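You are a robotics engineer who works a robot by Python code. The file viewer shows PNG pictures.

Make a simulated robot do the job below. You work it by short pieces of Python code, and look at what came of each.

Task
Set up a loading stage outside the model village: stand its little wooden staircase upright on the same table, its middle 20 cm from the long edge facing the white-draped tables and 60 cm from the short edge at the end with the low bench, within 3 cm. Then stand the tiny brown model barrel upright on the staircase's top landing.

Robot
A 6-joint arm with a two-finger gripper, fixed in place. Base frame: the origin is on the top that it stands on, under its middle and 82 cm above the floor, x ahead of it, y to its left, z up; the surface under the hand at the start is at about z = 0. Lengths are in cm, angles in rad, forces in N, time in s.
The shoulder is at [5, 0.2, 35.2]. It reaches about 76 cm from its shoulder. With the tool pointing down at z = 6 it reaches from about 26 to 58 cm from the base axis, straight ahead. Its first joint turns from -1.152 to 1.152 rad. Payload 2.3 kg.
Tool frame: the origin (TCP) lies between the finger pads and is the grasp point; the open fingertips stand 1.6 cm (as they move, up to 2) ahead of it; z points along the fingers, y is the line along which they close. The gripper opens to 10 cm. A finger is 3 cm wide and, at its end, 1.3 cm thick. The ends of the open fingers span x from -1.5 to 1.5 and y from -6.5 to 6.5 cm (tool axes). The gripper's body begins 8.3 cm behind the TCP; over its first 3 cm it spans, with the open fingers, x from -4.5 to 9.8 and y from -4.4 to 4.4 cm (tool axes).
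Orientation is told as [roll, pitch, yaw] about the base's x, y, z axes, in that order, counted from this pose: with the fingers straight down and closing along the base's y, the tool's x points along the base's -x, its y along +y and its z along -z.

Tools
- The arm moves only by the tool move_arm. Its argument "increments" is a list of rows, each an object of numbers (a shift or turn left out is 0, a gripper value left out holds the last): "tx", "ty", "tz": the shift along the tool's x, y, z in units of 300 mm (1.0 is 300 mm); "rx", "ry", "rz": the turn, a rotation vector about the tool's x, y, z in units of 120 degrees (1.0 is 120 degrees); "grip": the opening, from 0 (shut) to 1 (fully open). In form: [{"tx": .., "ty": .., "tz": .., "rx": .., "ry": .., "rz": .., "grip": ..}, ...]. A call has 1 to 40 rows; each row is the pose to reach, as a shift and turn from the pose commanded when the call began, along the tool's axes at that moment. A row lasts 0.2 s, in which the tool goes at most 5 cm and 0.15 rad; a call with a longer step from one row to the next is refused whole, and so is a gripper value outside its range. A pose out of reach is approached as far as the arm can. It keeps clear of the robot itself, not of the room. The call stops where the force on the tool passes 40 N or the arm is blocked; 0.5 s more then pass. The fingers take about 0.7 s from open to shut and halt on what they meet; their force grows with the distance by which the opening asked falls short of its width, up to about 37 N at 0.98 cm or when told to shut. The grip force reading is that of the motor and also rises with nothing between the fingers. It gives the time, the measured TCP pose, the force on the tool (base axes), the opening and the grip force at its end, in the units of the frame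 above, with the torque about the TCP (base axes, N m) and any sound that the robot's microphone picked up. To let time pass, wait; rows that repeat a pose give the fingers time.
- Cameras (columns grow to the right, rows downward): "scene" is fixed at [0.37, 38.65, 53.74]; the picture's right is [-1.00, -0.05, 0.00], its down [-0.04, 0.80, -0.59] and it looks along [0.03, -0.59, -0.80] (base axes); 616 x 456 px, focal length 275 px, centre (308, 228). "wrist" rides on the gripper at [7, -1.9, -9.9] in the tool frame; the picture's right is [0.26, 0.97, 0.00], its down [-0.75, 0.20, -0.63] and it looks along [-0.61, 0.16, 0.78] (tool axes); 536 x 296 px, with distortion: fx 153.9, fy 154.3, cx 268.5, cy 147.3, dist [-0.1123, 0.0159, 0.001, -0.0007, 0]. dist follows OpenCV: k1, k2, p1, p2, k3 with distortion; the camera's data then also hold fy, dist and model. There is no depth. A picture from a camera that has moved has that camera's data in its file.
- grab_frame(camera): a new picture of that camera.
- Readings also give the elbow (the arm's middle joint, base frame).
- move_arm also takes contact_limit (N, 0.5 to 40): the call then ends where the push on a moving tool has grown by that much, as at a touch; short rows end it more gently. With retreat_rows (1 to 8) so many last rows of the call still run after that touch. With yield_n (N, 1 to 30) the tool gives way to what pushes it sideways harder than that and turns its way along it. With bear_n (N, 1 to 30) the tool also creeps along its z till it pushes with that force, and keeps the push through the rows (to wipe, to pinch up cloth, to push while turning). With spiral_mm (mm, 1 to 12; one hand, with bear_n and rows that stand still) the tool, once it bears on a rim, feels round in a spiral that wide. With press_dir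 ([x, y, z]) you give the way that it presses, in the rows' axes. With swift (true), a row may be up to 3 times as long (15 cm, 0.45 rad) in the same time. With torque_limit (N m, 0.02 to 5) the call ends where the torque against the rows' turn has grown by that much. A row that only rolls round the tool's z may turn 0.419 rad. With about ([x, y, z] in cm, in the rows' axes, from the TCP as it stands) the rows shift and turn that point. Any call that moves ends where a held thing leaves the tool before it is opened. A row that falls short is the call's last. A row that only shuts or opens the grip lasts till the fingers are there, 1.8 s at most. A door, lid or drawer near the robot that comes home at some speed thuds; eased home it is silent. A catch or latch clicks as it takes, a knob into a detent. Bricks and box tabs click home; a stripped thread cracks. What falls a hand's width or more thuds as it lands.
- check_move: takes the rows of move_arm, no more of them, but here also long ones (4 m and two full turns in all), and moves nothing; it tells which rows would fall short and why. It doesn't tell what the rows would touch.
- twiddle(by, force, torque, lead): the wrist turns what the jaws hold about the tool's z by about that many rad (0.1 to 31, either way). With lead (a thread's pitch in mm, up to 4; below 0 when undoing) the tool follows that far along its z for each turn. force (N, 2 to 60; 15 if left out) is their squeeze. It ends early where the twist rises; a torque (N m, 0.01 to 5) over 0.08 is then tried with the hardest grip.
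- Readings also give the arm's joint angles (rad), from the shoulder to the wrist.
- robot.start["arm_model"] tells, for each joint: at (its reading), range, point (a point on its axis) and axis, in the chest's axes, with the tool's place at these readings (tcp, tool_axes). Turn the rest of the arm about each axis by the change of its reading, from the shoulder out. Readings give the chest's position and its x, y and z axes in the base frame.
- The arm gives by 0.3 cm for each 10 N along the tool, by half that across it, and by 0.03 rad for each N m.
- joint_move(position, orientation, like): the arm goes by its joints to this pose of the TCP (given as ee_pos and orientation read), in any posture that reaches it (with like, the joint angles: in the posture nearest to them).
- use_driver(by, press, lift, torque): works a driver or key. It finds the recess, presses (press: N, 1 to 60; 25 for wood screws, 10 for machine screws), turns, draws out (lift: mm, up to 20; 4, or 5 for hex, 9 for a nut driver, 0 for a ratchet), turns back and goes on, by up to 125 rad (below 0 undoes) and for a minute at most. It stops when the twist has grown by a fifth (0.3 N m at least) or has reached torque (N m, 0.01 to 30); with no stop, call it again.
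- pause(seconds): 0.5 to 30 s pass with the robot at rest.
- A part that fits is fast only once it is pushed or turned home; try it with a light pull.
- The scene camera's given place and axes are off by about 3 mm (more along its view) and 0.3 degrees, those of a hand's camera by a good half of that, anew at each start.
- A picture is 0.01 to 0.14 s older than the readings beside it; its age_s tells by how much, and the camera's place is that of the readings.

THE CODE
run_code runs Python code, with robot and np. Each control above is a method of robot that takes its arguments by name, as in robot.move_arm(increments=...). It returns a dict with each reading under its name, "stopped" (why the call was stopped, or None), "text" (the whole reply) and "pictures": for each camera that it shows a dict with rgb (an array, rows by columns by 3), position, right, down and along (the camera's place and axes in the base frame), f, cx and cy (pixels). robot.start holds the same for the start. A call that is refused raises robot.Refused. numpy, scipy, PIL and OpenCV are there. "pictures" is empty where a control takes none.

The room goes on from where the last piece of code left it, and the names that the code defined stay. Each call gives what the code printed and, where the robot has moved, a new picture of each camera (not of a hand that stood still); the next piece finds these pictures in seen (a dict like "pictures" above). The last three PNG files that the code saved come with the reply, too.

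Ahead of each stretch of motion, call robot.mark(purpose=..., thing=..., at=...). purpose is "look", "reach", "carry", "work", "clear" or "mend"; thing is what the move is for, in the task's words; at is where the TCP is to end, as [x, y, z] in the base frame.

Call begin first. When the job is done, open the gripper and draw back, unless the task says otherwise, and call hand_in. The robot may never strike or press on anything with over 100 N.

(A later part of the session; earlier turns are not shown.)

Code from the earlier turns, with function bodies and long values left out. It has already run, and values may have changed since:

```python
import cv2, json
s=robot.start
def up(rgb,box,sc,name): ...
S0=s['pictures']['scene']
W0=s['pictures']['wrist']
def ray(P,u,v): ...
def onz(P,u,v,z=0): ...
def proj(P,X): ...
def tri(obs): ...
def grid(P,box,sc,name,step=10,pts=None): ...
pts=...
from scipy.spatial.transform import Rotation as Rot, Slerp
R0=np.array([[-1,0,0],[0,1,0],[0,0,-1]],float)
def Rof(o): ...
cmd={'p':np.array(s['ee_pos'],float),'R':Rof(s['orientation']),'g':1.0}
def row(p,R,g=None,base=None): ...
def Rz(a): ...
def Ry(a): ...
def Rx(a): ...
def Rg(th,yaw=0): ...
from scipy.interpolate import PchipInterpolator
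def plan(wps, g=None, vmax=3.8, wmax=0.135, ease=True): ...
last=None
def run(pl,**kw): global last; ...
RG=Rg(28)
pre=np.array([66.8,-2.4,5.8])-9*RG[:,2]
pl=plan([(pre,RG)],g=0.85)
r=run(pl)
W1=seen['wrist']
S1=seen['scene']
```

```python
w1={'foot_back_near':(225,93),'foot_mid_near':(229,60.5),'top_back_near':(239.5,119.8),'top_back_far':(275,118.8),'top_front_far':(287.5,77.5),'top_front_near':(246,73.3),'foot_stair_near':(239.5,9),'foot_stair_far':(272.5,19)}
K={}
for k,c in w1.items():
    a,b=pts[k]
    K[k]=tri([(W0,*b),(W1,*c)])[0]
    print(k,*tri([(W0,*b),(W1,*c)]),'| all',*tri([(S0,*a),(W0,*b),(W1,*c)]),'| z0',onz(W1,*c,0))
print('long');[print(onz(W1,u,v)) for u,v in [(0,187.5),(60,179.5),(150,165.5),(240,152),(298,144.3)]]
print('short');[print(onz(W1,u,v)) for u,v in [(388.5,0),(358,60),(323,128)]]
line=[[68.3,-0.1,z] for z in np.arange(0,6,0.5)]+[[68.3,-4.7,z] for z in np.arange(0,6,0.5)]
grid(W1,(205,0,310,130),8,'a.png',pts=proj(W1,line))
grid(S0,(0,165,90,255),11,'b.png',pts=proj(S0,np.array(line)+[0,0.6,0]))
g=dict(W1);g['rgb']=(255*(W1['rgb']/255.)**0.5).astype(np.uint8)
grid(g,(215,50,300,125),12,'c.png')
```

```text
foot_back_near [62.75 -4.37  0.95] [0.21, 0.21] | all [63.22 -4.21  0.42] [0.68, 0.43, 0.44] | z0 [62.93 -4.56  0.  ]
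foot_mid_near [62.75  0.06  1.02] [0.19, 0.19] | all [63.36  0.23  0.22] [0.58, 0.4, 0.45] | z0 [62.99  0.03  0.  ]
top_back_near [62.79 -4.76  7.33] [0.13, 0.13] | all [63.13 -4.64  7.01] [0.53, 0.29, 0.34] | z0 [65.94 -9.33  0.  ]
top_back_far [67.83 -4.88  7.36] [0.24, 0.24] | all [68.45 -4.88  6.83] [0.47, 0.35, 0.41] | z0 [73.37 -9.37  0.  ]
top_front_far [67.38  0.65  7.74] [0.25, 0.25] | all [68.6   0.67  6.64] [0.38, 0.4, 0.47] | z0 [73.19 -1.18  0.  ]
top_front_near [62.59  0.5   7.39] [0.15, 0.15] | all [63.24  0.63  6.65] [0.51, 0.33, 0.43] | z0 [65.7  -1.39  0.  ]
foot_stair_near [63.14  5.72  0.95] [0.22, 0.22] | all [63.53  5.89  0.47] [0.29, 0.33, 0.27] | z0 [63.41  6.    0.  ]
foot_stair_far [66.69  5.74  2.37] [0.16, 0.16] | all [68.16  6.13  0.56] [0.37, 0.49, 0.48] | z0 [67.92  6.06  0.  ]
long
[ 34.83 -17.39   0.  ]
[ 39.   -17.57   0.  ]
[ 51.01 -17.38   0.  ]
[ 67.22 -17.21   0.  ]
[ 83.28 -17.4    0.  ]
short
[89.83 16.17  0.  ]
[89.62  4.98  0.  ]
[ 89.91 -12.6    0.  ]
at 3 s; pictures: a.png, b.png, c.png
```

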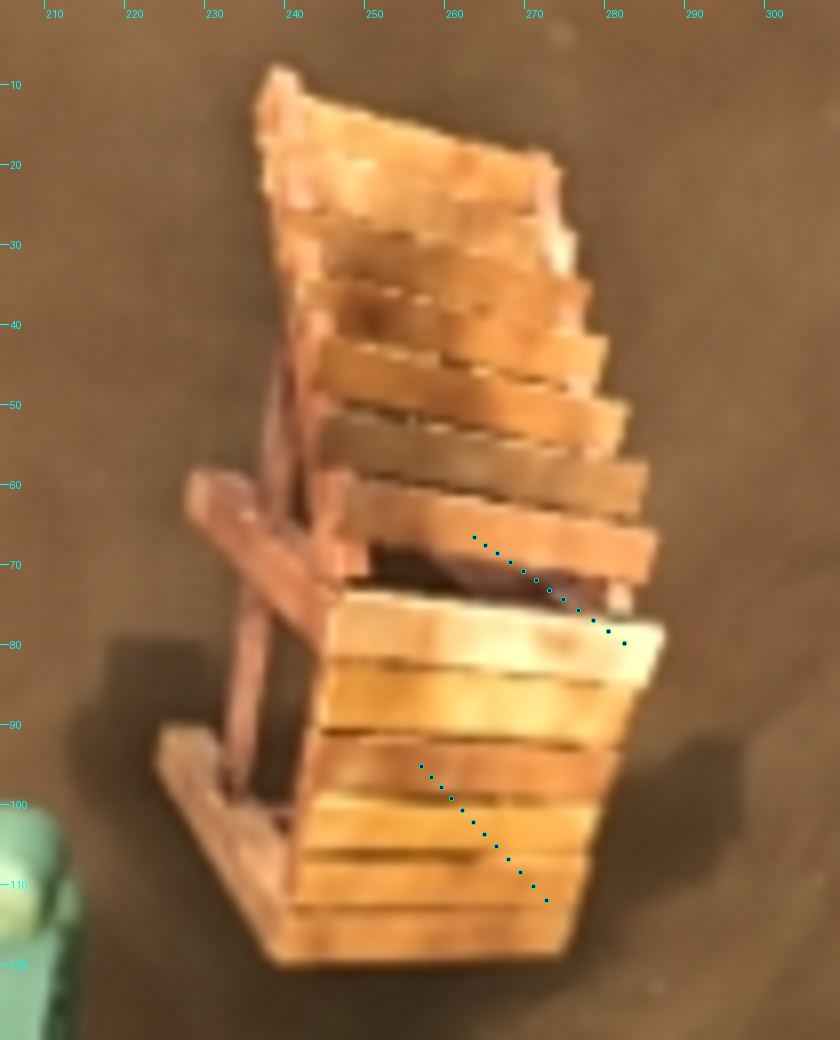

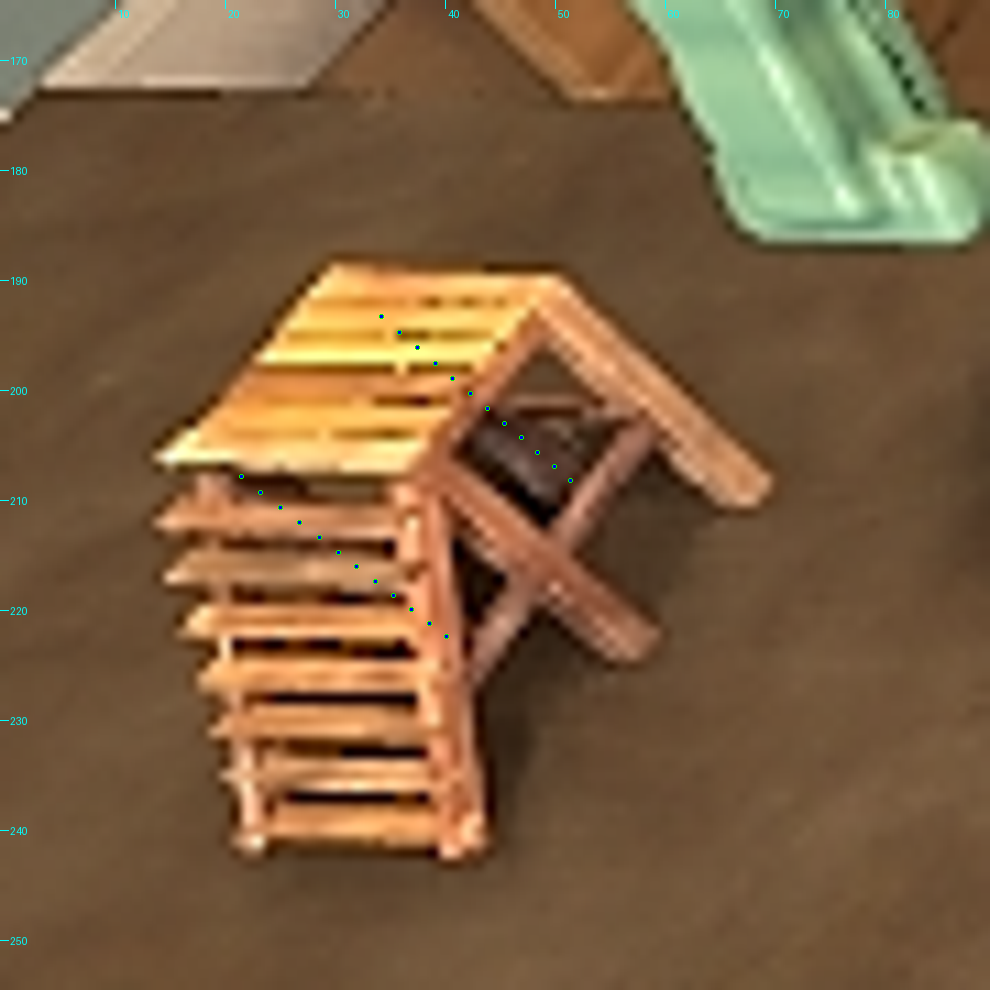

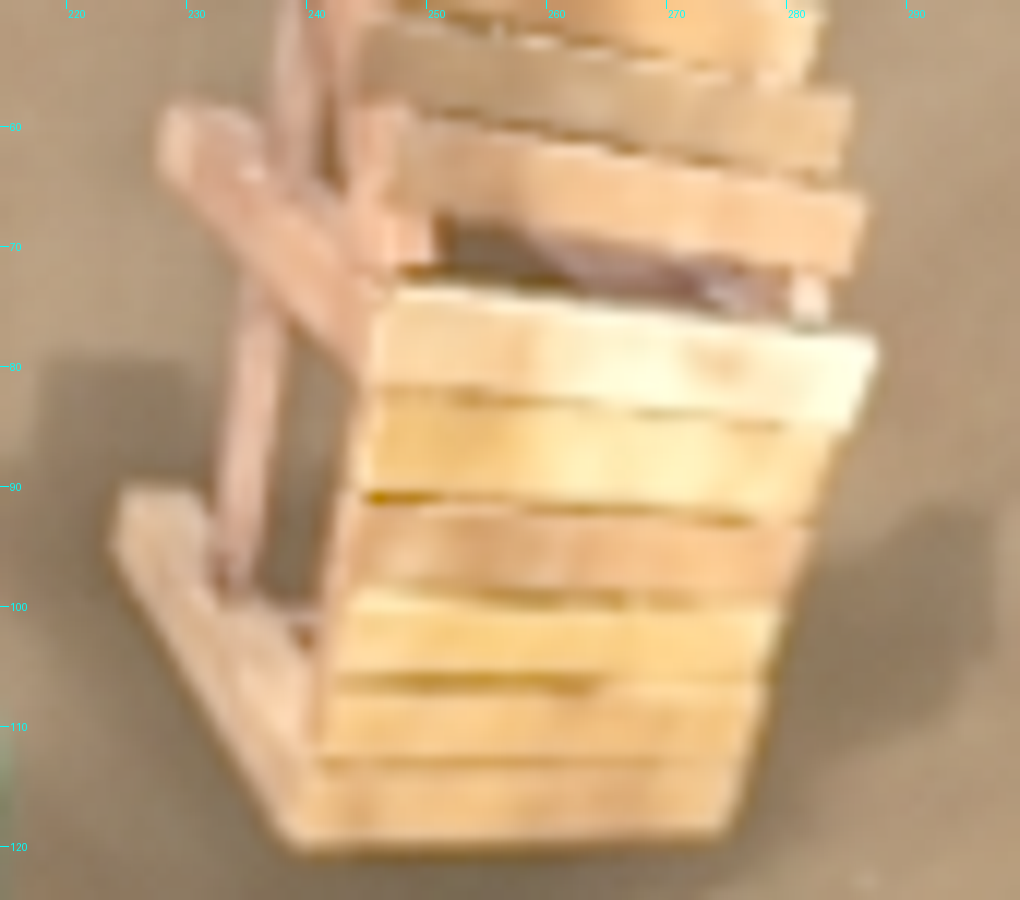

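```python
from scipy.optimize import least_squares
def adj(P,x):
    # x: 3 shift, 3 rotation in the camera's own axes
    Q=dict(P);M=np.stack([P['right'],P['down'],P['along']],1).astype(float)
    Q['position']=np.array(P['position'])+M@x[:3]
    M2=M@Rot.from_rotvec(x[3:6]).as_matrix()
    Q['right'],Q['down'],Q['along']=M2[:,0],M2[:,1],M2[:,2]
    return Q
def edgepts(P,segs,n=12,w=3):
    g=cv2.GaussianBlur(P['rgb'].astype(np.float32),(0,0),0.6);out=[]
    from scipy.ndimage import map_coordinates
    for a,b in segs:
        a=np.array(a,float);b=np.array(b,float);t=(b-a)/np.linalg.norm(b-a);nn=np.array([-t[1],t[0]])
        for f in np.linspace(0.03,0.97,n):
            c=a+(b-a)*f;ss=np.arange(-w,w+.01,0.1)
            pr=0
            for o in (-1,0,1):
                q=c+o*t+ss[:,None]*nn
                pr=pr+np.stack([map_coordinates(g[...,i],[q[:,1],q[:,0]],order=3,mode='nearest') for i in range(3)],1)
            d=np.linalg.norm(np.gradient(pr,axis=0),axis=1);out.append(c+ss[d.argmax()]*nn)
    return np.array(out)
E=[('S0','L',edgepts(S0,[((6,172.3),(26,172.8)),((100,175),(260,180)),((380,183.5),(610,191))],n=5,w=2)),
('W0','L',edgepts(W0,[((173,3),(176,100))],w=2)),('W1','L',edgepts(W1,[((2,187),(155,164.7)),((210,156.5),(296,144.5))],n=6,w=2)),
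('W0','S',edgepts(W0,[((194,198),(320,215)),((365,219),(405,222))],n=6,w=2)),('W1','S',edgepts(W1,[((387.5,2),(323,128))],w=1.5))]
cams={'S0':S0,'W0':W0,'W1':W1}
obs=[]
names=['top_back_near','top_back_far','top_front_far','top_front_near']
for k in names: obs.append([('S0',pts[k][0],0.7),('W0',pts[k][1],0.7),('W1',w1[k],0.7)])
for a,b in [((170.8,265.8),(322.8,48.3)),((174.3,270),(330,44.3)),((141.7,284),(333.3,79.5)),((144.2,289.3),(339.7,76.7)),((105,330.2),(373.7,103.8))]:
    obs.append([('S0',a,0.7),('W0',b,0.7)])
X0=np.array([tri([(cams[c],*uv) for c,uv,_ in o])[0] for o in obs])
def res(x):
    C={'S0':adj(S0,x[:6]),'W0':adj(W0,x[6:12]),'W1':adj(W1,x[6:12])}
    h,yl,xs,ang=x[12:16];X=x[16:].reshape(-1,3)
    r=list(x[:3]/[.25,.25,.4])+list(x[3:6]/0.005)+list(x[6:9]/.17)+list(x[9:12]/0.003)+[h/0.5,ang/0.01]
    for o,Xi in zip(obs,X):
        for c,uv,sg in o: r+=list((proj(C[c],Xi)[0]-uv)/sg)
    r+=list((X[4:8,2]-h-0.25)/0.2)
    for c,t,ee in E:
        for uv in ee:
            q=onz(C[c],*uv,h)
            q2=q.copy()
            if t=='L': q2[1]=yl+ang*(q[0]-30)
            else: q2[0]=xs-ang*(q[1]-3)
            e=proj(C[c],q2)[0]-uv
            r+=list(e/1.0)
    return np.array(r)
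sol=least_squares(res,np.r_[np.zeros(12),0,-17.2,90,0,X0.ravel()])
x=sol.x;xS=x[:6];xW=x[6:12]
print('scene',x[:3],np.degrees(x[3:6]),'wrist',x[6:9],np.degrees(x[9:12]));print('h,yl,xs,ang',x[12:15],x[15],np.sqrt(np.mean(sol.fun**2)))
print(x[16:].reshape(-1,3))
W1a=adj(W1,xW)
for uv in [(223.8,95),(224.7,90),(227.7,62),(229,58)]: print('foot',onz(W1a,*uv,x[12]))
for th in [17,18,19,20,21]:
    r=robot.check_move(increments=[row([65.6,-2.15,6.4],Rg(th))]);print(th,r['text'][:90])
```

```text
scene [ 0.1  -0.14  0.03] [0.2  0.17 0.09] wrist [ 0.21 -0.1   0.09] [0.1  0.11 0.06]
h,yl,xs,ang [  0.32 -17.07  89.53] 0.0009168498887875333 0.29744225830563104
[[63.11 -4.7   6.97]
 [68.16 -4.78  6.98]
 [67.97  0.81  7.08]
 [63.03  0.62  6.8 ]
 [31.39 10.66  0.58]
 [30.32 11.65  0.58]
 [36.03 15.23  0.61]
 [35.1  16.32  0.55]
 [37.48 25.38  2.91]]
foot [62.97 -4.6   0.32]
foot [63.03 -3.83  0.32]
foot [63.02  0.02  0.32]
foot [63.12  0.54  0.32]
17 would fall short: row 1 (row 1: the arm is stretched; short by 0.7 cm and 0.017 rad; no cl
18 would fall short: row 1 (row 1: the arm is stretched; short by 0.4 cm and 0.0 rad; no clea
19 every row is in reach
20 every row is in reach
21 every row is in reach
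at 3 s; pictures: scene, wrist
```

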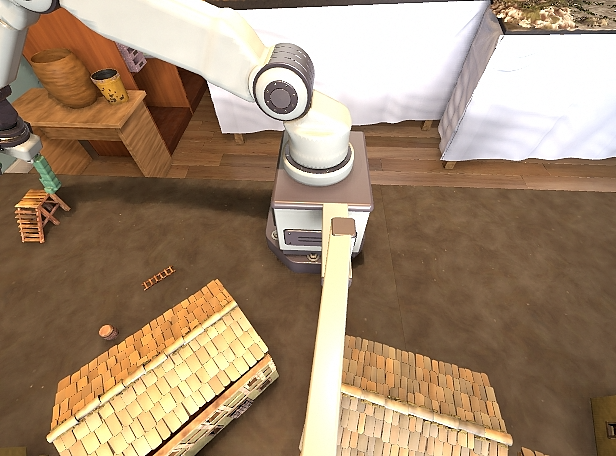

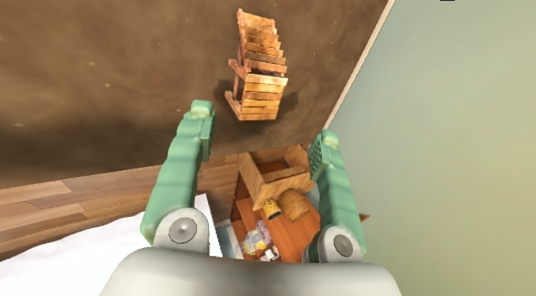

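```python
RG=Rg(21);G=np.array([65.53,-2.07,6.6])
pl=plan([(G-4*RG[:,2],RG),(G,RG)],vmax=2.2)
print(len(pl[0]),robot.check_move(increments=pl[0])['text'])
robot.mark(purpose='reach',thing='little wooden staircase',at=[float(x) for x in G])
r=run(pl)
W2=robot.grab_frame(camera='wrist')['pictures']['wrist']
grid(W2,(140,20,400,260),4,'a.png')
```

```text
6 every row is in reach
clock: 5.0
ee_pos: [65.53, -2.05, 6.68]
orientation: [0.363, -0.003, -1.575]
contact_force: [0.1, 0.1, -0.2]
ft_torque: [0.01, -0.01, -0.04]
finger_gap: 8.48
gripper_force: 0.1
joint angles: [0.035, 1.517, 0.0, 0.482, 0.014, 0.78, 1.532]
elbow: [35.03, -0.96, 34.22]
joints allow a turn about the tool's z of: [1.396, -4.538]
chest position: [-0.02, 0.05, 35.11]
chest axes: [[1.0, 0.0, 0.0], [0.0, 1.0, 0.0], [0.0, 0.0, 1.0]]
at 5 s; pictures: scene, wrist, a.png
```

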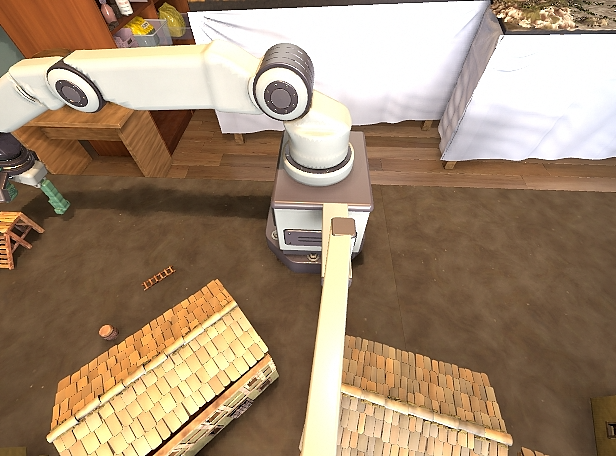

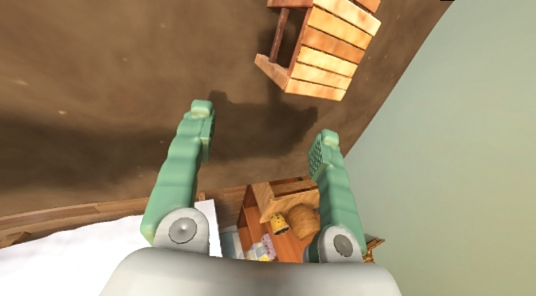

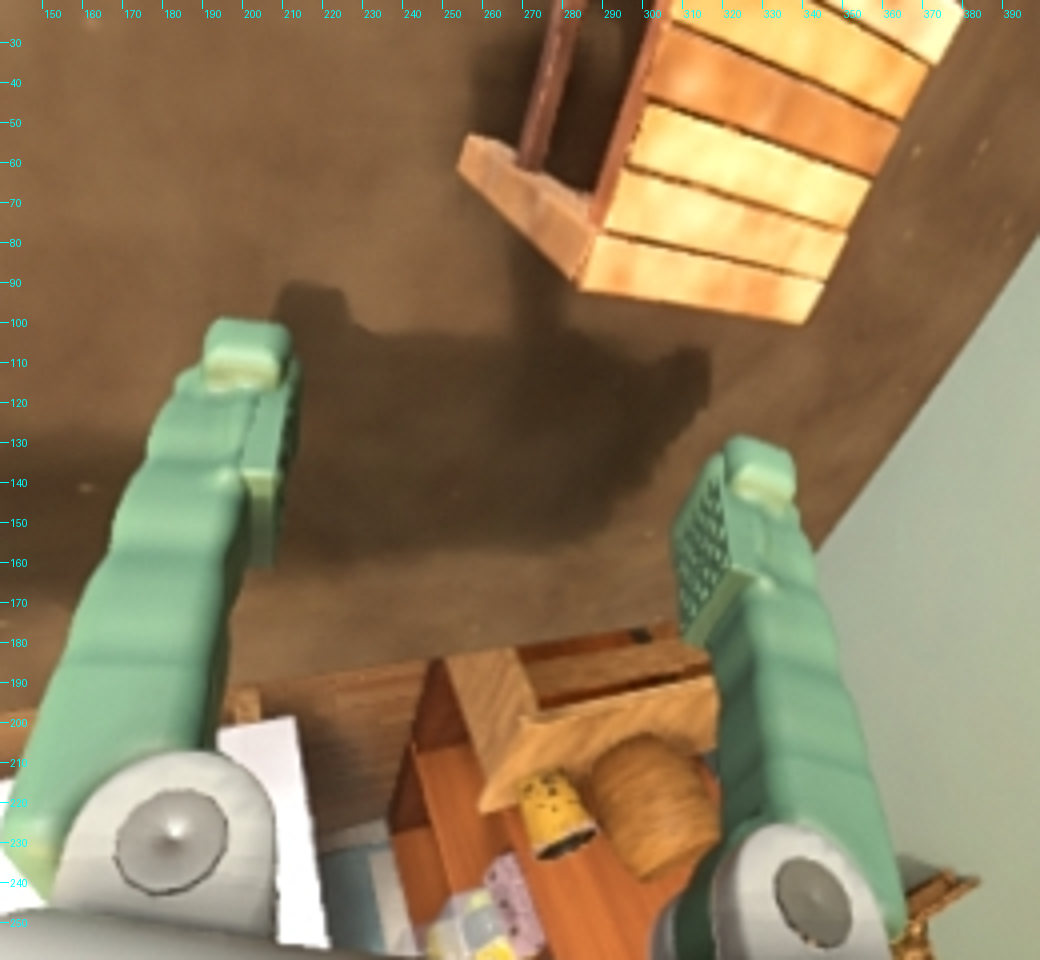

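```python
W2b=robot.grab_frame(camera='wrist')['pictures']['wrist'];S2=robot.grab_frame(camera='scene')['pictures']['scene']
d=np.abs(cv2.GaussianBlur(W2b['rgb'].astype(float),(0,0),1.5)-cv2.GaussianBlur(W2['rgb'].astype(float),(0,0),1.5)).max(2)
print('max diff',d[0:110,240:400].max())
grid(W2b,(240,0,400,110),7,'a.png')
grid(S2,(0,150,100,280),8,'b.png')
W2a=adj(W2b,xW)
for n,uv,z in [('top_back_near',(283.5,91.7),6.95),('top_back_far',(340,100.3),6.95),('foot',(253.7,61.5),0.3),('foot2',(256.5,53),0.3)]:
    print(n,onz(W2a,*uv,z))
```

```text
max diff 12.172659075183049
top_back_near [65.53  2.11  6.95]
top_back_far [70.64  2.14  6.95]
foot [65.49  2.25  0.3 ]
foot2 [65.59  3.02  0.3 ]
at 5 s; pictures: a.png, b.png
```

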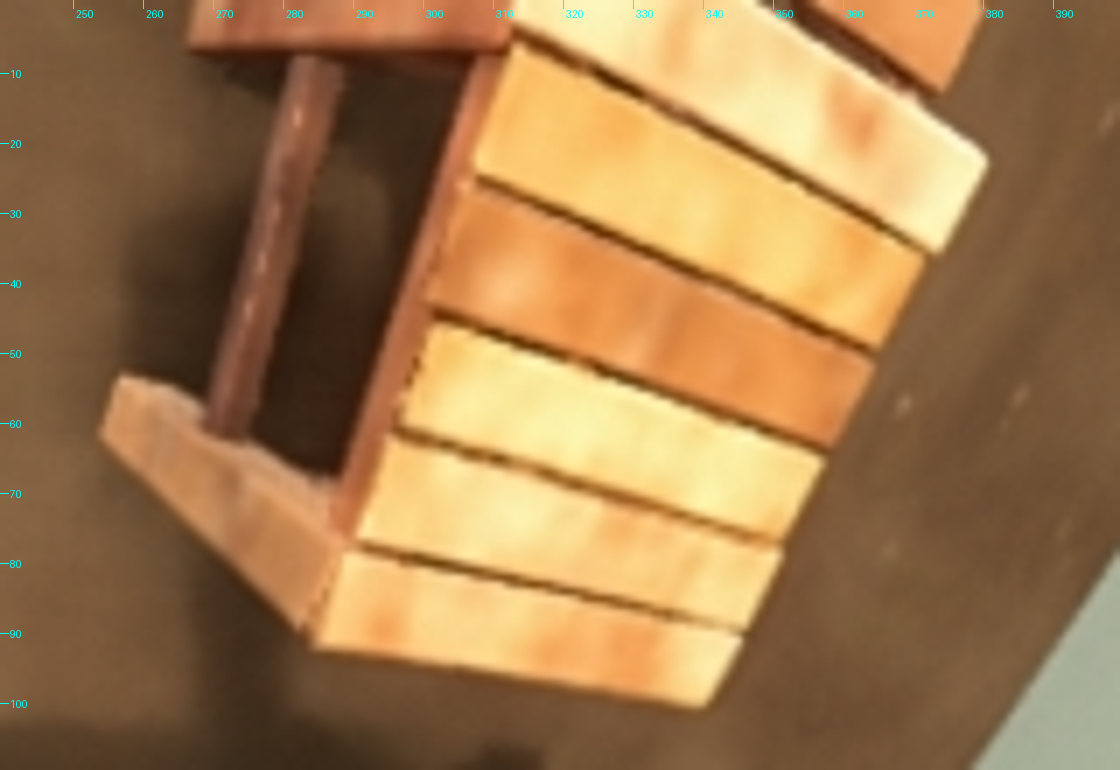

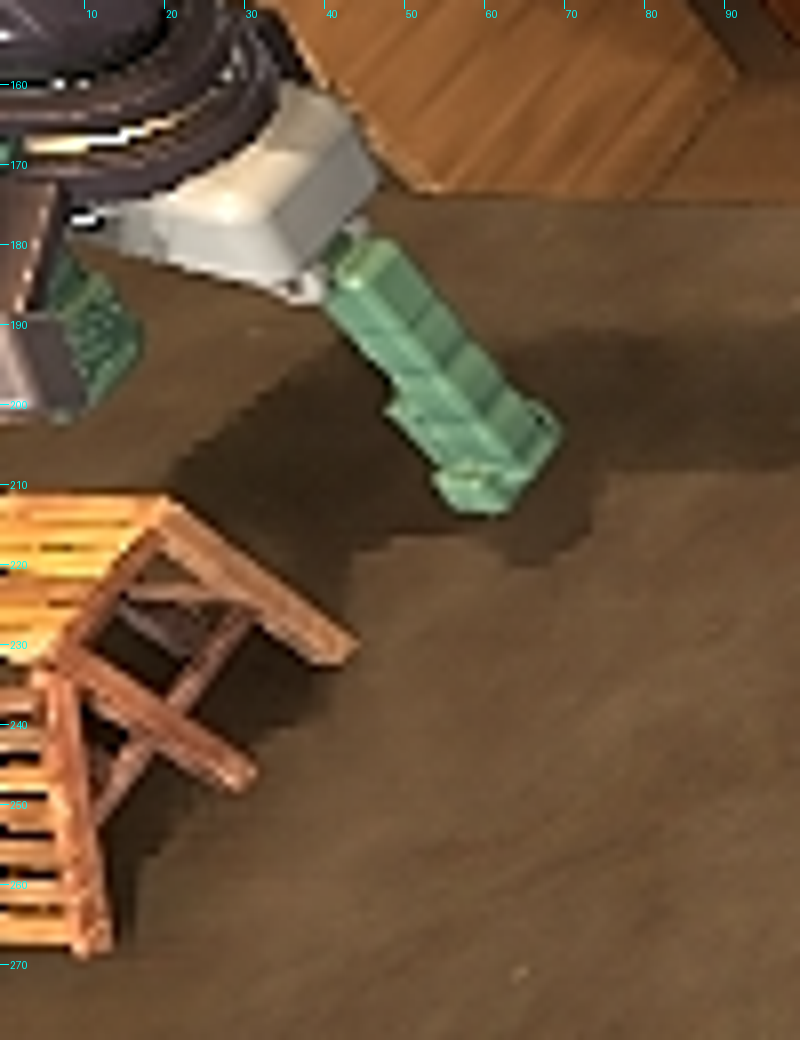

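```python
for uv in [(283.5,91.7),(289.5,77.3),(295.5,61),(300.3,43.7),(306.5,24.7),(312.3,4),(340,100.3),(345.7,90.2),(351,78),(357,64.5),(364,51),(371.7,36.5),(380.3,22)]:
    print(uv,onz(W2a,*uv,6.95))
def onx(P,u,v,xx):
    o,d=ray(P,u,v); return o+d*(xx-o[0])/d[0]
for n,uv in [('midpost inner bottom',(266.3,6.5)),('midpost inner top',(306,6.7)),('backpost inner top',(286,76)),('backpost inner bottom',(256.5,53)),('beam lower edge',(296,35)),('beam lower edge',(288,63))]:
    print(n,onx(W2a,*uv,65.55))
S2a=adj(S2,xS)
print('crossbar',tri([(W2a,271.5,61.5),(S2a,29.5,226)]), 'top', tri([(W2a,283.5,91.7),(S2a,20,211.3)]))
for th in [22,23,24,25,26,27]:
    r=robot.check_move(increments=[row([68.15,4.8,6.45],Rg(th))]);print(th,r['text'][:90])
```

```text
(283.5, 91.7) [65.53  2.11  6.95]
(289.5, 77.3) [65.61  3.03  6.95]
(295.5, 61) [65.65  3.97  6.95]
(300.3, 43.7) [65.59  4.86  6.95]
(306.5, 24.7) [65.59  5.79  6.95]
(312.3, 4) [65.54  6.7   6.95]
(340, 100.3) [70.64  2.14  6.95]
(345.7, 90.2) [70.66  2.98  6.95]
(351, 78) [70.55  3.91  6.95]
(357, 64.5) [70.45  4.86  6.95]
(364, 51) [70.46  5.77  6.95]
(371.7, 36.5) [70.5   6.7   6.95]
(380.3, 22) [70.62  7.61  6.95]
midpost inner bottom [65.55  6.64  0.37]
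midpost inner top [65.55  6.59  6.42]
backpost inner top [65.55  2.98  6.62]
backpost inner bottom [65.55  3.04  0.43]
beam lower edge [65.55  5.2   6.31]
beam lower edge [65.55  3.69  6.39]
crossbar (array([66.1 ,  3.11,  2.98]), [0.12, 0.12]) top (array([65.4 ,  2.24,  7.2 ]), [0.05, 0.05])
22 would fall short: row 1 (row 1: the arm is stretched; short by 5.0 cm and 0.0 rad; no clea
23 would fall short: row 1 (row 1: the arm is stretched; short by 4.6 cm and 0.017 rad; no cl
24 would fall short: row 1 (row 1: the arm is stretched; short by 4.0 cm and 0.035 rad; no cl
25 would fall short: row 1 (row 1: the arm is stretched; short by 3.3 cm and 0.035 rad; no cl
26 would fall short: row 1 (row 1: the arm is stretched; short by 2.5 cm and 0.035 rad; no cl
27 would fall short: row 1 (row 1: the arm is stretched; short by 1.1 cm and 0.017 rad; no cl
at 5 s; pictures: scene, wrist
```

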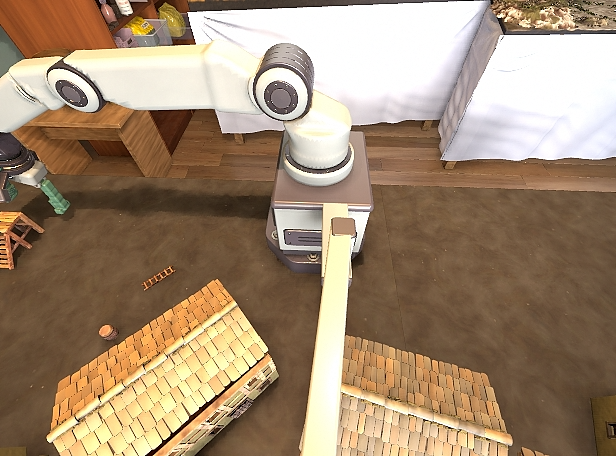

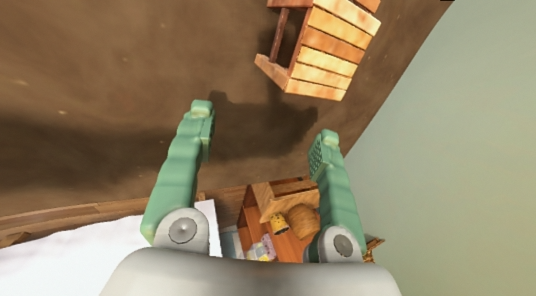

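```python
Rm=Rof(last['orientation']);pm=np.array(last['ee_pos'])
def tooly(P,u,v,yy,pm,Rm):
    o,d=ray(P,u,v);o=Rm.T@(o-pm);d=Rm.T@d;return o+d*(yy-o[1])/d[1]
for n,uv,yy in [('R pad top +x',(321,162),4.24),('R pad top -x',(309.5,180.5),4.24),('R pad tip +x',(320,133),4.24),('R pad tip -x',(307,152),4.24),('R lip',(321,129),4.4)]:
    print(n,tooly(W2a,*uv,yy,pm,Rm))
for th in [26,27,28,29,30]:
    RG=Rg(th);G=np.array([68.05,4.8,6.65])
    pl=plan([([67.7,-0.7,6.8],RG),(G,RG)],g=1.0,vmax=2.0,wmax=0.06)
    print(th,len(pl[0]),robot.check_move(increments=pl[0])['text'][:200])
```

```text
R pad top +x [ 0.29  4.24 -1.5 ]
R pad top -x [-1.82  4.24 -1.59]
R pad tip +x [1.43 4.24 0.76]
R pad tip -x [-1.04  4.24  1.15]
R lip [1.57 4.4  1.22]
26 7 would fall short: row 5, 6, 7 (row 5: the arm is stretched; short by 1.8 cm and 0.0 rad; no clear posture reaches the last pose from here; it does with the tool turned by [0.0, -0.524, 0.0] rad about 
27 7 every row is in reach
28 7 every row is in reach
29 8 every row is in reach
30 8 every row is in reach
at 5 s; pictures: scene, wrist
```

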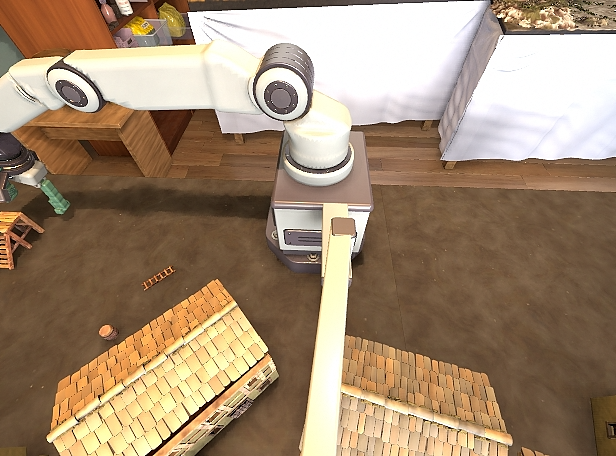

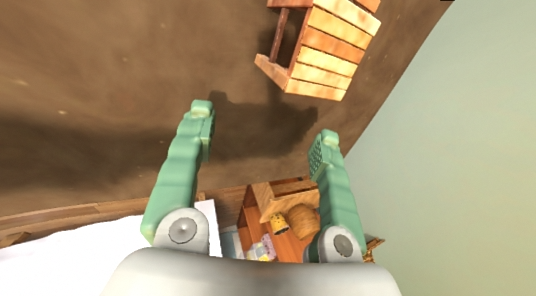

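```python
RG=Rg(28);G=np.array([68.08,4.8,6.52])
pl=plan([([67.7,-0.7,6.7],RG),(G,RG)],g=1.0,vmax=2.0,wmax=0.06)
print(robot.check_move(increments=pl[0])['text'])
robot.mark(purpose='mend',thing='little wooden staircase',at=[float(x) for x in G])
r=run(pl)
W3=robot.grab_frame(camera='wrist')['pictures']['wrist'];W3a=adj(W3,xW)
L=[[65.55,2.11,6.95],[70.64,2.14,6.95],[70.62,7.61,6.95],[65.55,7.6,6.95],[65.5,2.25,0.3],[65.55,6.64,0.3]]
grid(W3,(140,0,400,240),4,'a.png',pts=proj(W3a,L))
```

```text
every row is in reach
clock: 6.9
ee_pos: [68.01, 4.93, 6.65]
orientation: [0.487, -0.001, -1.576]
contact_force: [0.3, 0.3, -0.5]
ft_torque: [0.0, -0.01, -0.01]
finger_gap: 10.0
gripper_force: 0.1
joint angles: [-0.086, 1.602, 0.0, 0.33, -0.065, 0.724, 1.698]
elbow: [34.22, 2.81, 31.43]
joints allow a turn about the tool's z of: [1.222, -4.712]
chest position: [-0.02, 0.05, 35.11]
chest axes: [[1.0, 0.0, 0.0], [0.0, 1.0, 0.0], [0.0, 0.0, 1.0]]
at 7 s; pictures: scene, wrist, a.png
```

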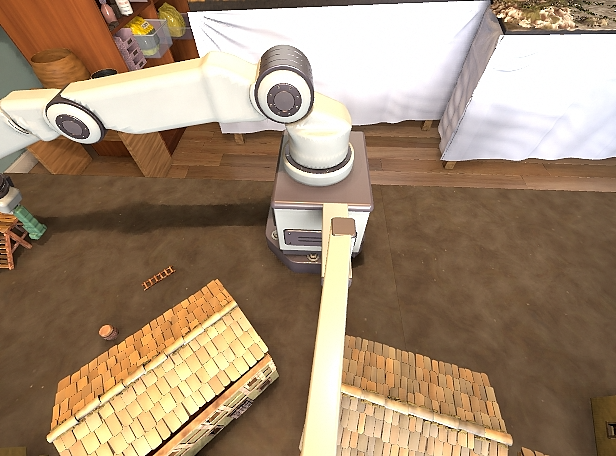

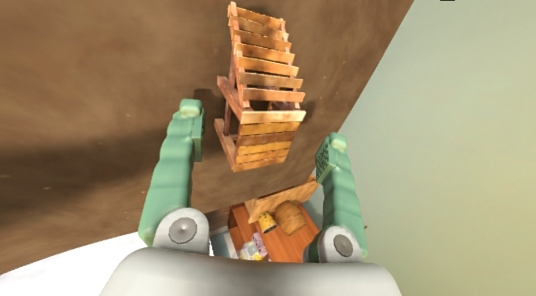

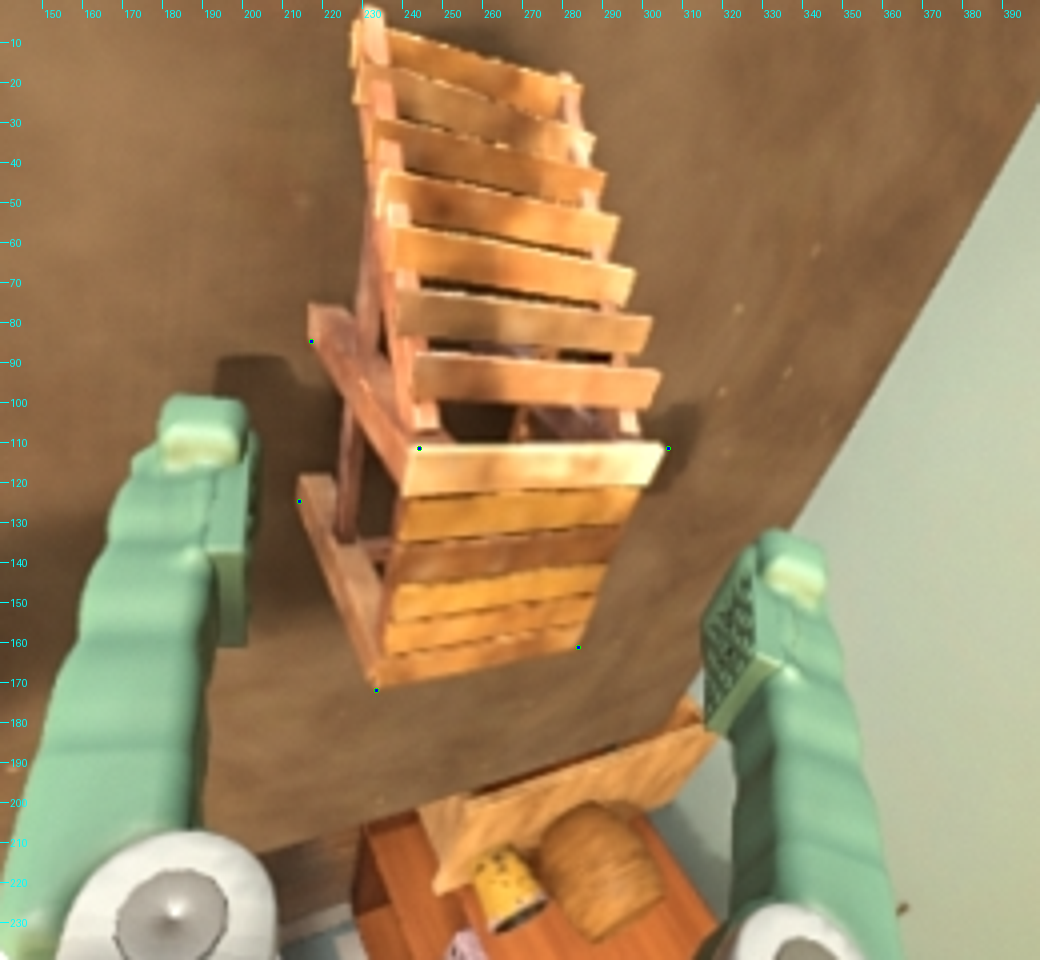

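```python
G=np.array([68.08,4.7,6.52])
rows=[row(G,RG,g) for g in (0.8,0.65,0.55,0.49,0.43,0.43)]
robot.mark(purpose='reach',thing='little wooden staircase',at=[float(x) for x in G])
r=run((rows,G,RG,0.43))
W4=robot.grab_frame(camera='wrist')['pictures']['wrist'];W4a=adj(W4,xW)
grid(W4,(140,0,400,240),4,'a.png',pts=proj(W4a,L))
S4=robot.grab_frame(camera='scene')['pictures']['scene']
grid(S4,(0,170,80,280),8,'b.png')
```

```text
clock: 8.9
ee_pos: [68.18, 4.84, 6.8]
orientation: [0.492, -0.002, -1.575]
contact_force: [-0.1, -0.7, 4.1]
mean force: [0.25, 0.01, 1.87]
ft_torque: [0.0, -0.08, 0.01]
finger_gap: 4.35
gripper_force: 1.1
joint angles: [-0.082, 1.609, 0.0, 0.311, -0.065, 0.731, 1.693]
elbow: [34.48, 2.81, 31.37]
joints allow a turn about the tool's z of: [1.222, -4.712]
chest position: [-0.02, 0.05, 35.11]
chest axes: [[1.0, 0.0, 0.0001], [0.0, 1.0, 0.0], [-0.0001, 0.0, 1.0]]
at 9 s; pictures: scene, wrist, a.png, b.png
```

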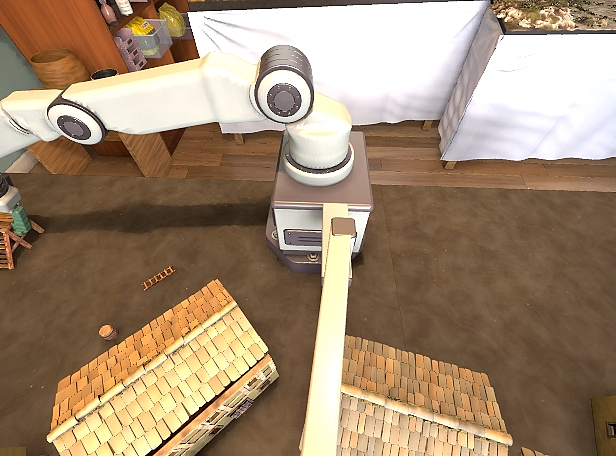

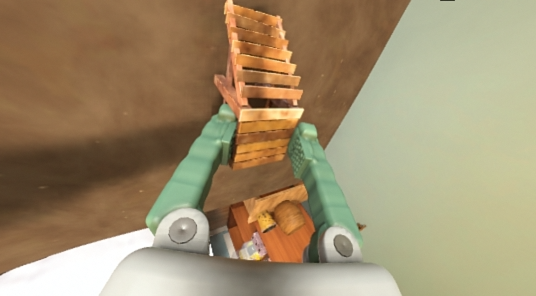

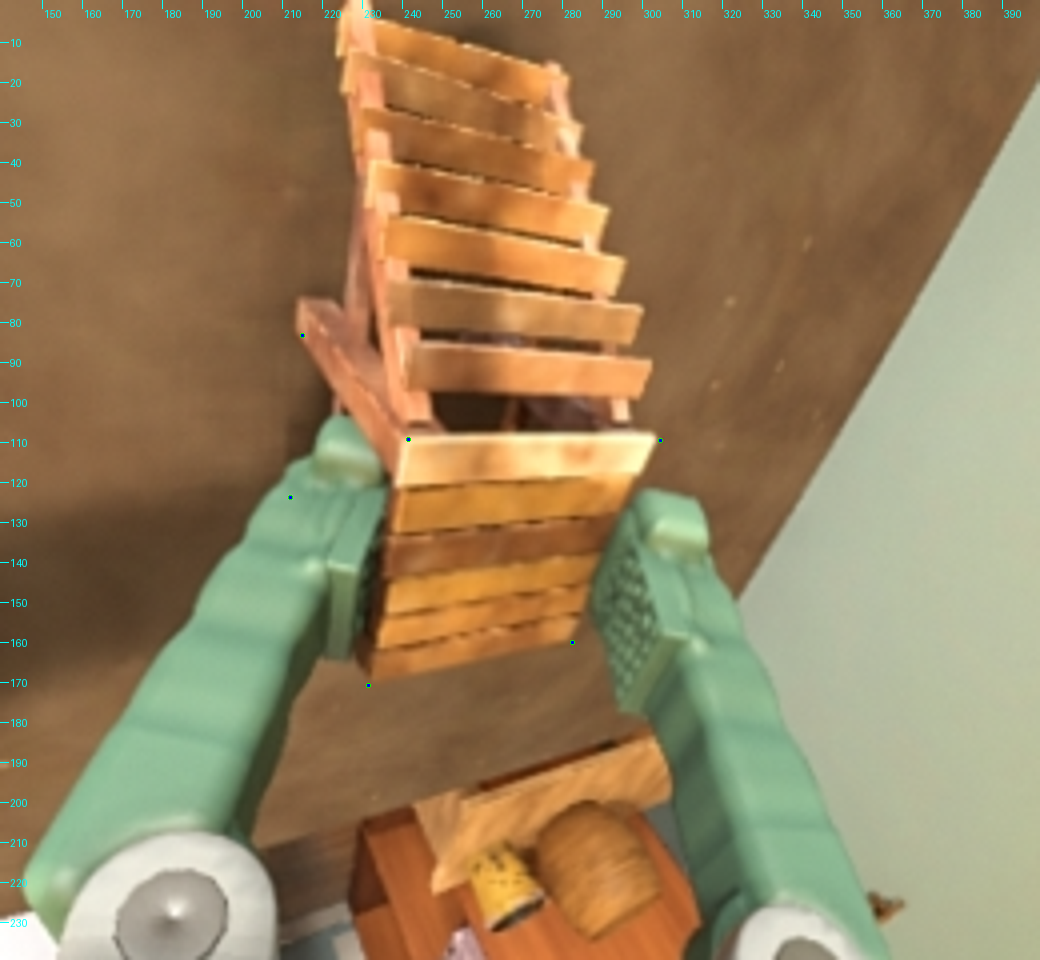

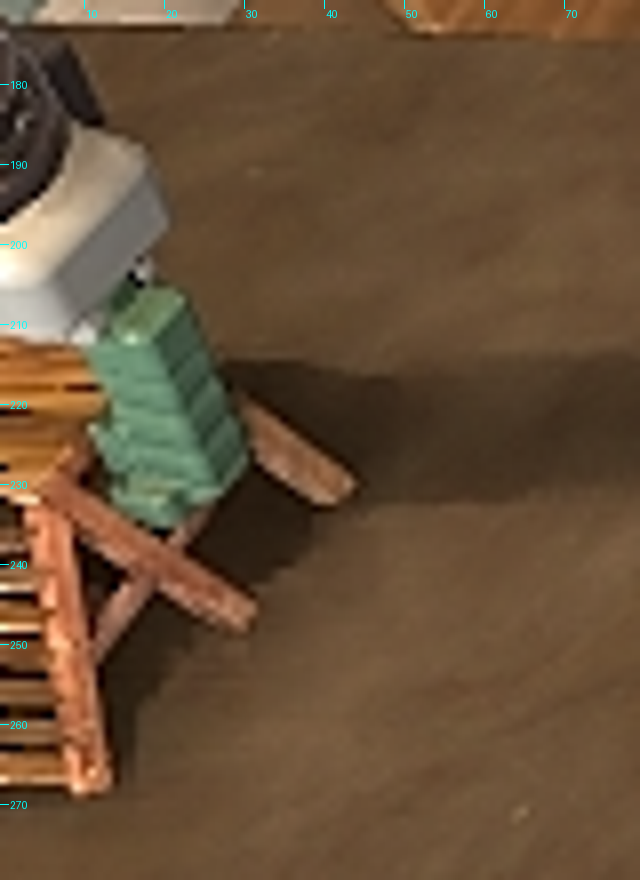

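```python
grid(W4,(200,90,330,190),9,'a.png')
Rm=Rof(last['orientation']);pm=np.array(last['ee_pos'])
def toolx(P,u,v,xx,pm,Rm):
    o,d=ray(P,u,v);o=Rm.T@(o-pm);d=Rm.T@d;return o+d*(xx-o[0])/d[0]
for w in (1.0,1.25):
  for n,uv,xx in [('R pad top +x',(307,158),w),('R pad top -x',(294.5,177),-w),('R pad tip +x',(299,128),w),('R pad tip -x',(287.5,150),-w),('L pad top +x',(227.5,141),w),('L pad top -x',(226.5,164),-w),('L tip +x',(235,121),w)]:
    print(w,n,toolx(W4a,*uv,xx,pm,Rm))
for n,q in [('F',[70.48,4.8,6.95]),('N',[65.55,4.8,6.35]),('T',[65.6,4.8,6.95]),('bar',[66.1,4.8,3.2])]: print(n,Rm.T@(np.array(q)-pm))
```

```text
1.0 R pad top +x [ 1.    2.44 -2.44]
1.0 R pad top -x [-1.    2.35 -2.42]
1.0 R pad tip +x [1.   2.51 1.25]
1.0 R pad tip -x [-1.    2.11  0.57]
1.0 L pad top +x [ 1.   -2.7  -2.36]
1.0 L pad top -x [-1.   -2.59 -2.34]
1.0 L tip +x [ 1.   -2.66  0.08]
1.25 R pad top +x [ 1.25  2.27 -2.75]
1.25 R pad top -x [-1.25  2.48 -2.19]
1.25 R pad tip +x [1.25 2.33 0.79]
1.25 R pad tip -x [-1.25  2.23  0.9 ]
1.25 L pad top +x [ 1.25 -2.66 -2.67]
1.25 L pad top -x [-1.25 -2.62 -2.11]
1.25 L tip +x [ 1.25 -2.62 -0.33]
F [-0.03  2.1   0.95]
N [-0.05 -2.53 -0.85]
T [-0.05 -2.2  -1.35]
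bar [-0.04 -3.53  2.19]
at 9 s; pictures: a.png
```

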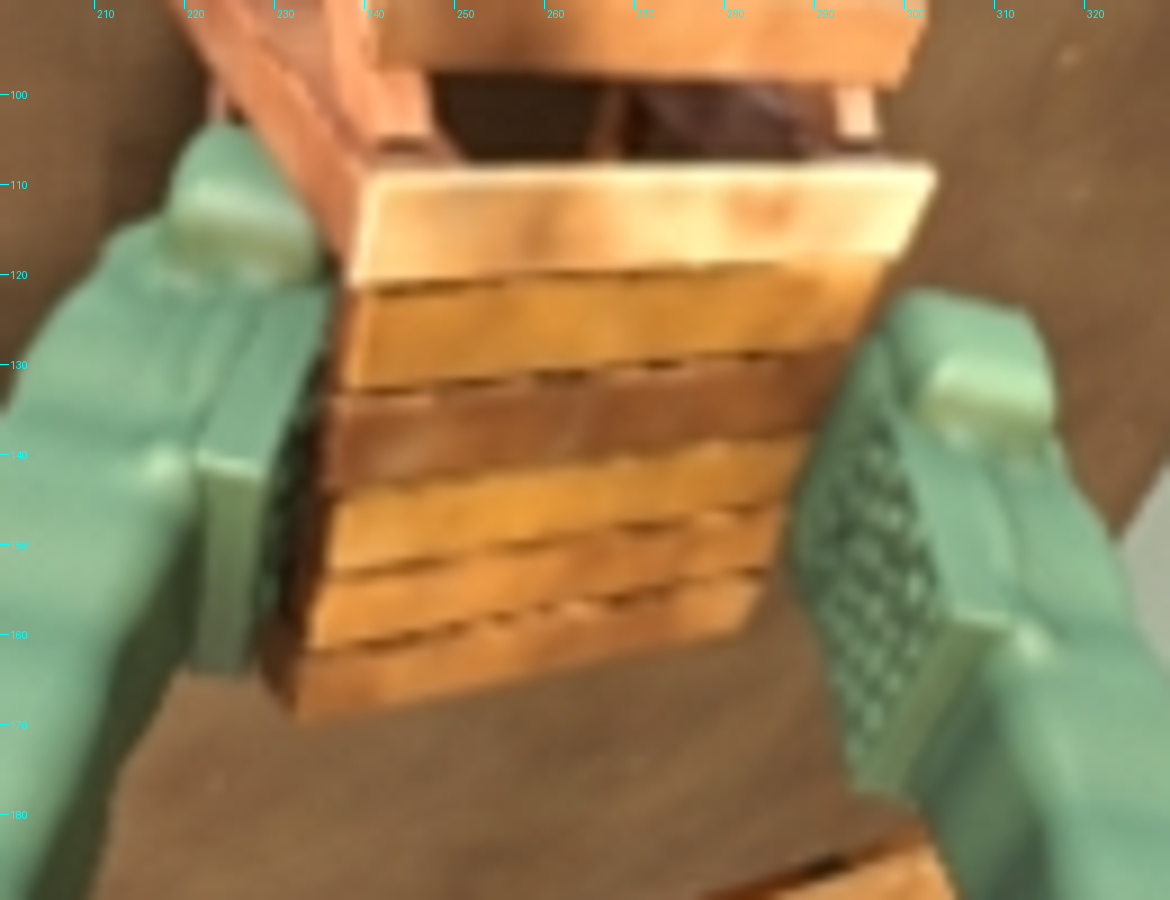

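```python
rows=[row(G,RG,0.385),row(G,RG,0.385)]
r=run((rows,G,RG,0.385))
W5=robot.grab_frame(camera='wrist')['pictures']['wrist'];W5a=adj(W5,xW)
grid(W5,(140,0,400,240),4,'a.png',pts=proj(W5a,L))
```

```text
clock: 9.7
ee_pos: [68.55, 4.78, 7.12]
orientation: [0.507, -0.001, -1.573]
contact_force: [1.8, -0.7, 9.7]
mean force: [1.54, -0.18, 7.62]
ft_torque: [0.01, -0.33, -0.02]
finger_gap: 4.09
gripper_force: 5.8
joint angles: [-0.082, 1.606, 0.0, 0.309, -0.065, 0.723, 1.695]
elbow: [34.34, 2.98, 31.65]
joints allow a turn about the tool's z of: [1.222, -4.712]
chest position: [-0.02, 0.05, 35.11]
chest axes: [[1.0, 0.0, 0.0002], [0.0, 1.0, 0.0], [-0.0002, 0.0, 1.0]]
at 10 s; pictures: scene, wrist, a.png
```

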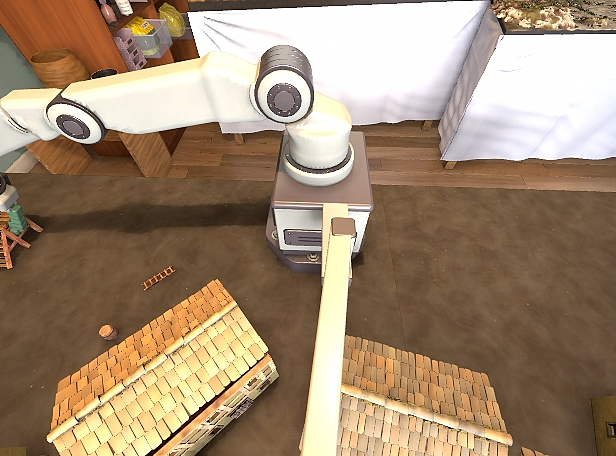

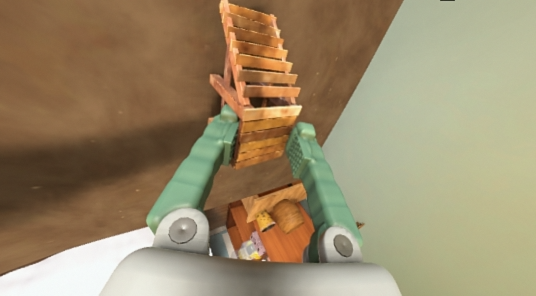

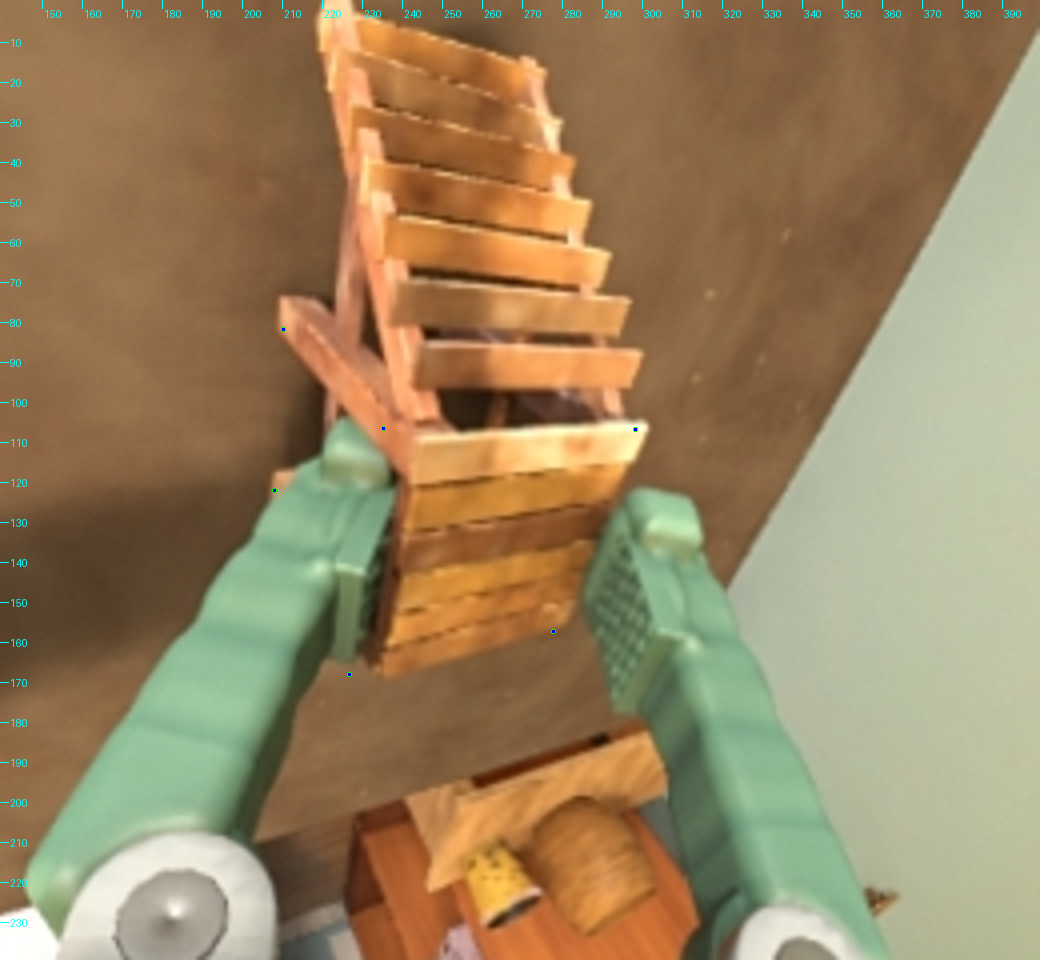

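```python
RG2=Rg(30);G2=np.array([68.2,4.72,5.08])
RM=Rg(29)
rows=[row(G,RG,0.47),row(G,RG,0.62),row(G+[-0.1,0,-0.05],RG,0.79),row([67.9,4.72,6.1],RM,0.79),row([68.05,4.72,5.5],Rg(29.7),0.79),row(G2,RG2,0.79)]
c=robot.check_move(increments=rows)['text'];print(c)
if c.startswith('every'):
    robot.mark(purpose='mend',thing='little wooden staircase',at=[float(x) for x in G2])
    r=run((rows,G2,RG2,0.79))
    W6=robot.grab_frame(camera='wrist')['pictures']['wrist'];W6a=adj(W6,xW)
    grid(W6,(140,0,400,240),4,'a.png',pts=proj(W6a,L))
    S6=robot.grab_frame(camera='scene')['pictures']['scene']
    grid(S6,(0,170,80,280),8,'b.png')
```

```text
every row is in reach
clock: 12.2
ee_pos: [68.13, 4.81, 5.05]
orientation: [0.52, -0.001, -1.575]
contact_force: [0.7, 0.2, -0.4]
ft_torque: [0.01, 0.02, 0.01]
finger_gap: 7.87
gripper_force: 0.1
joint angles: [-0.084, 1.627, 0.0, 0.354, -0.073, 0.644, 1.705]
elbow: [34.45, 2.88, 30.78]
joints allow a turn about the tool's z of: [1.222, -4.712]
chest position: [-0.02, 0.05, 35.11]
chest axes: [[1.0, 0.0, 0.0], [0.0, 1.0, 0.0], [0.0, 0.0, 1.0]]
at 12 s; pictures: scene, wrist, a.png, b.png
```

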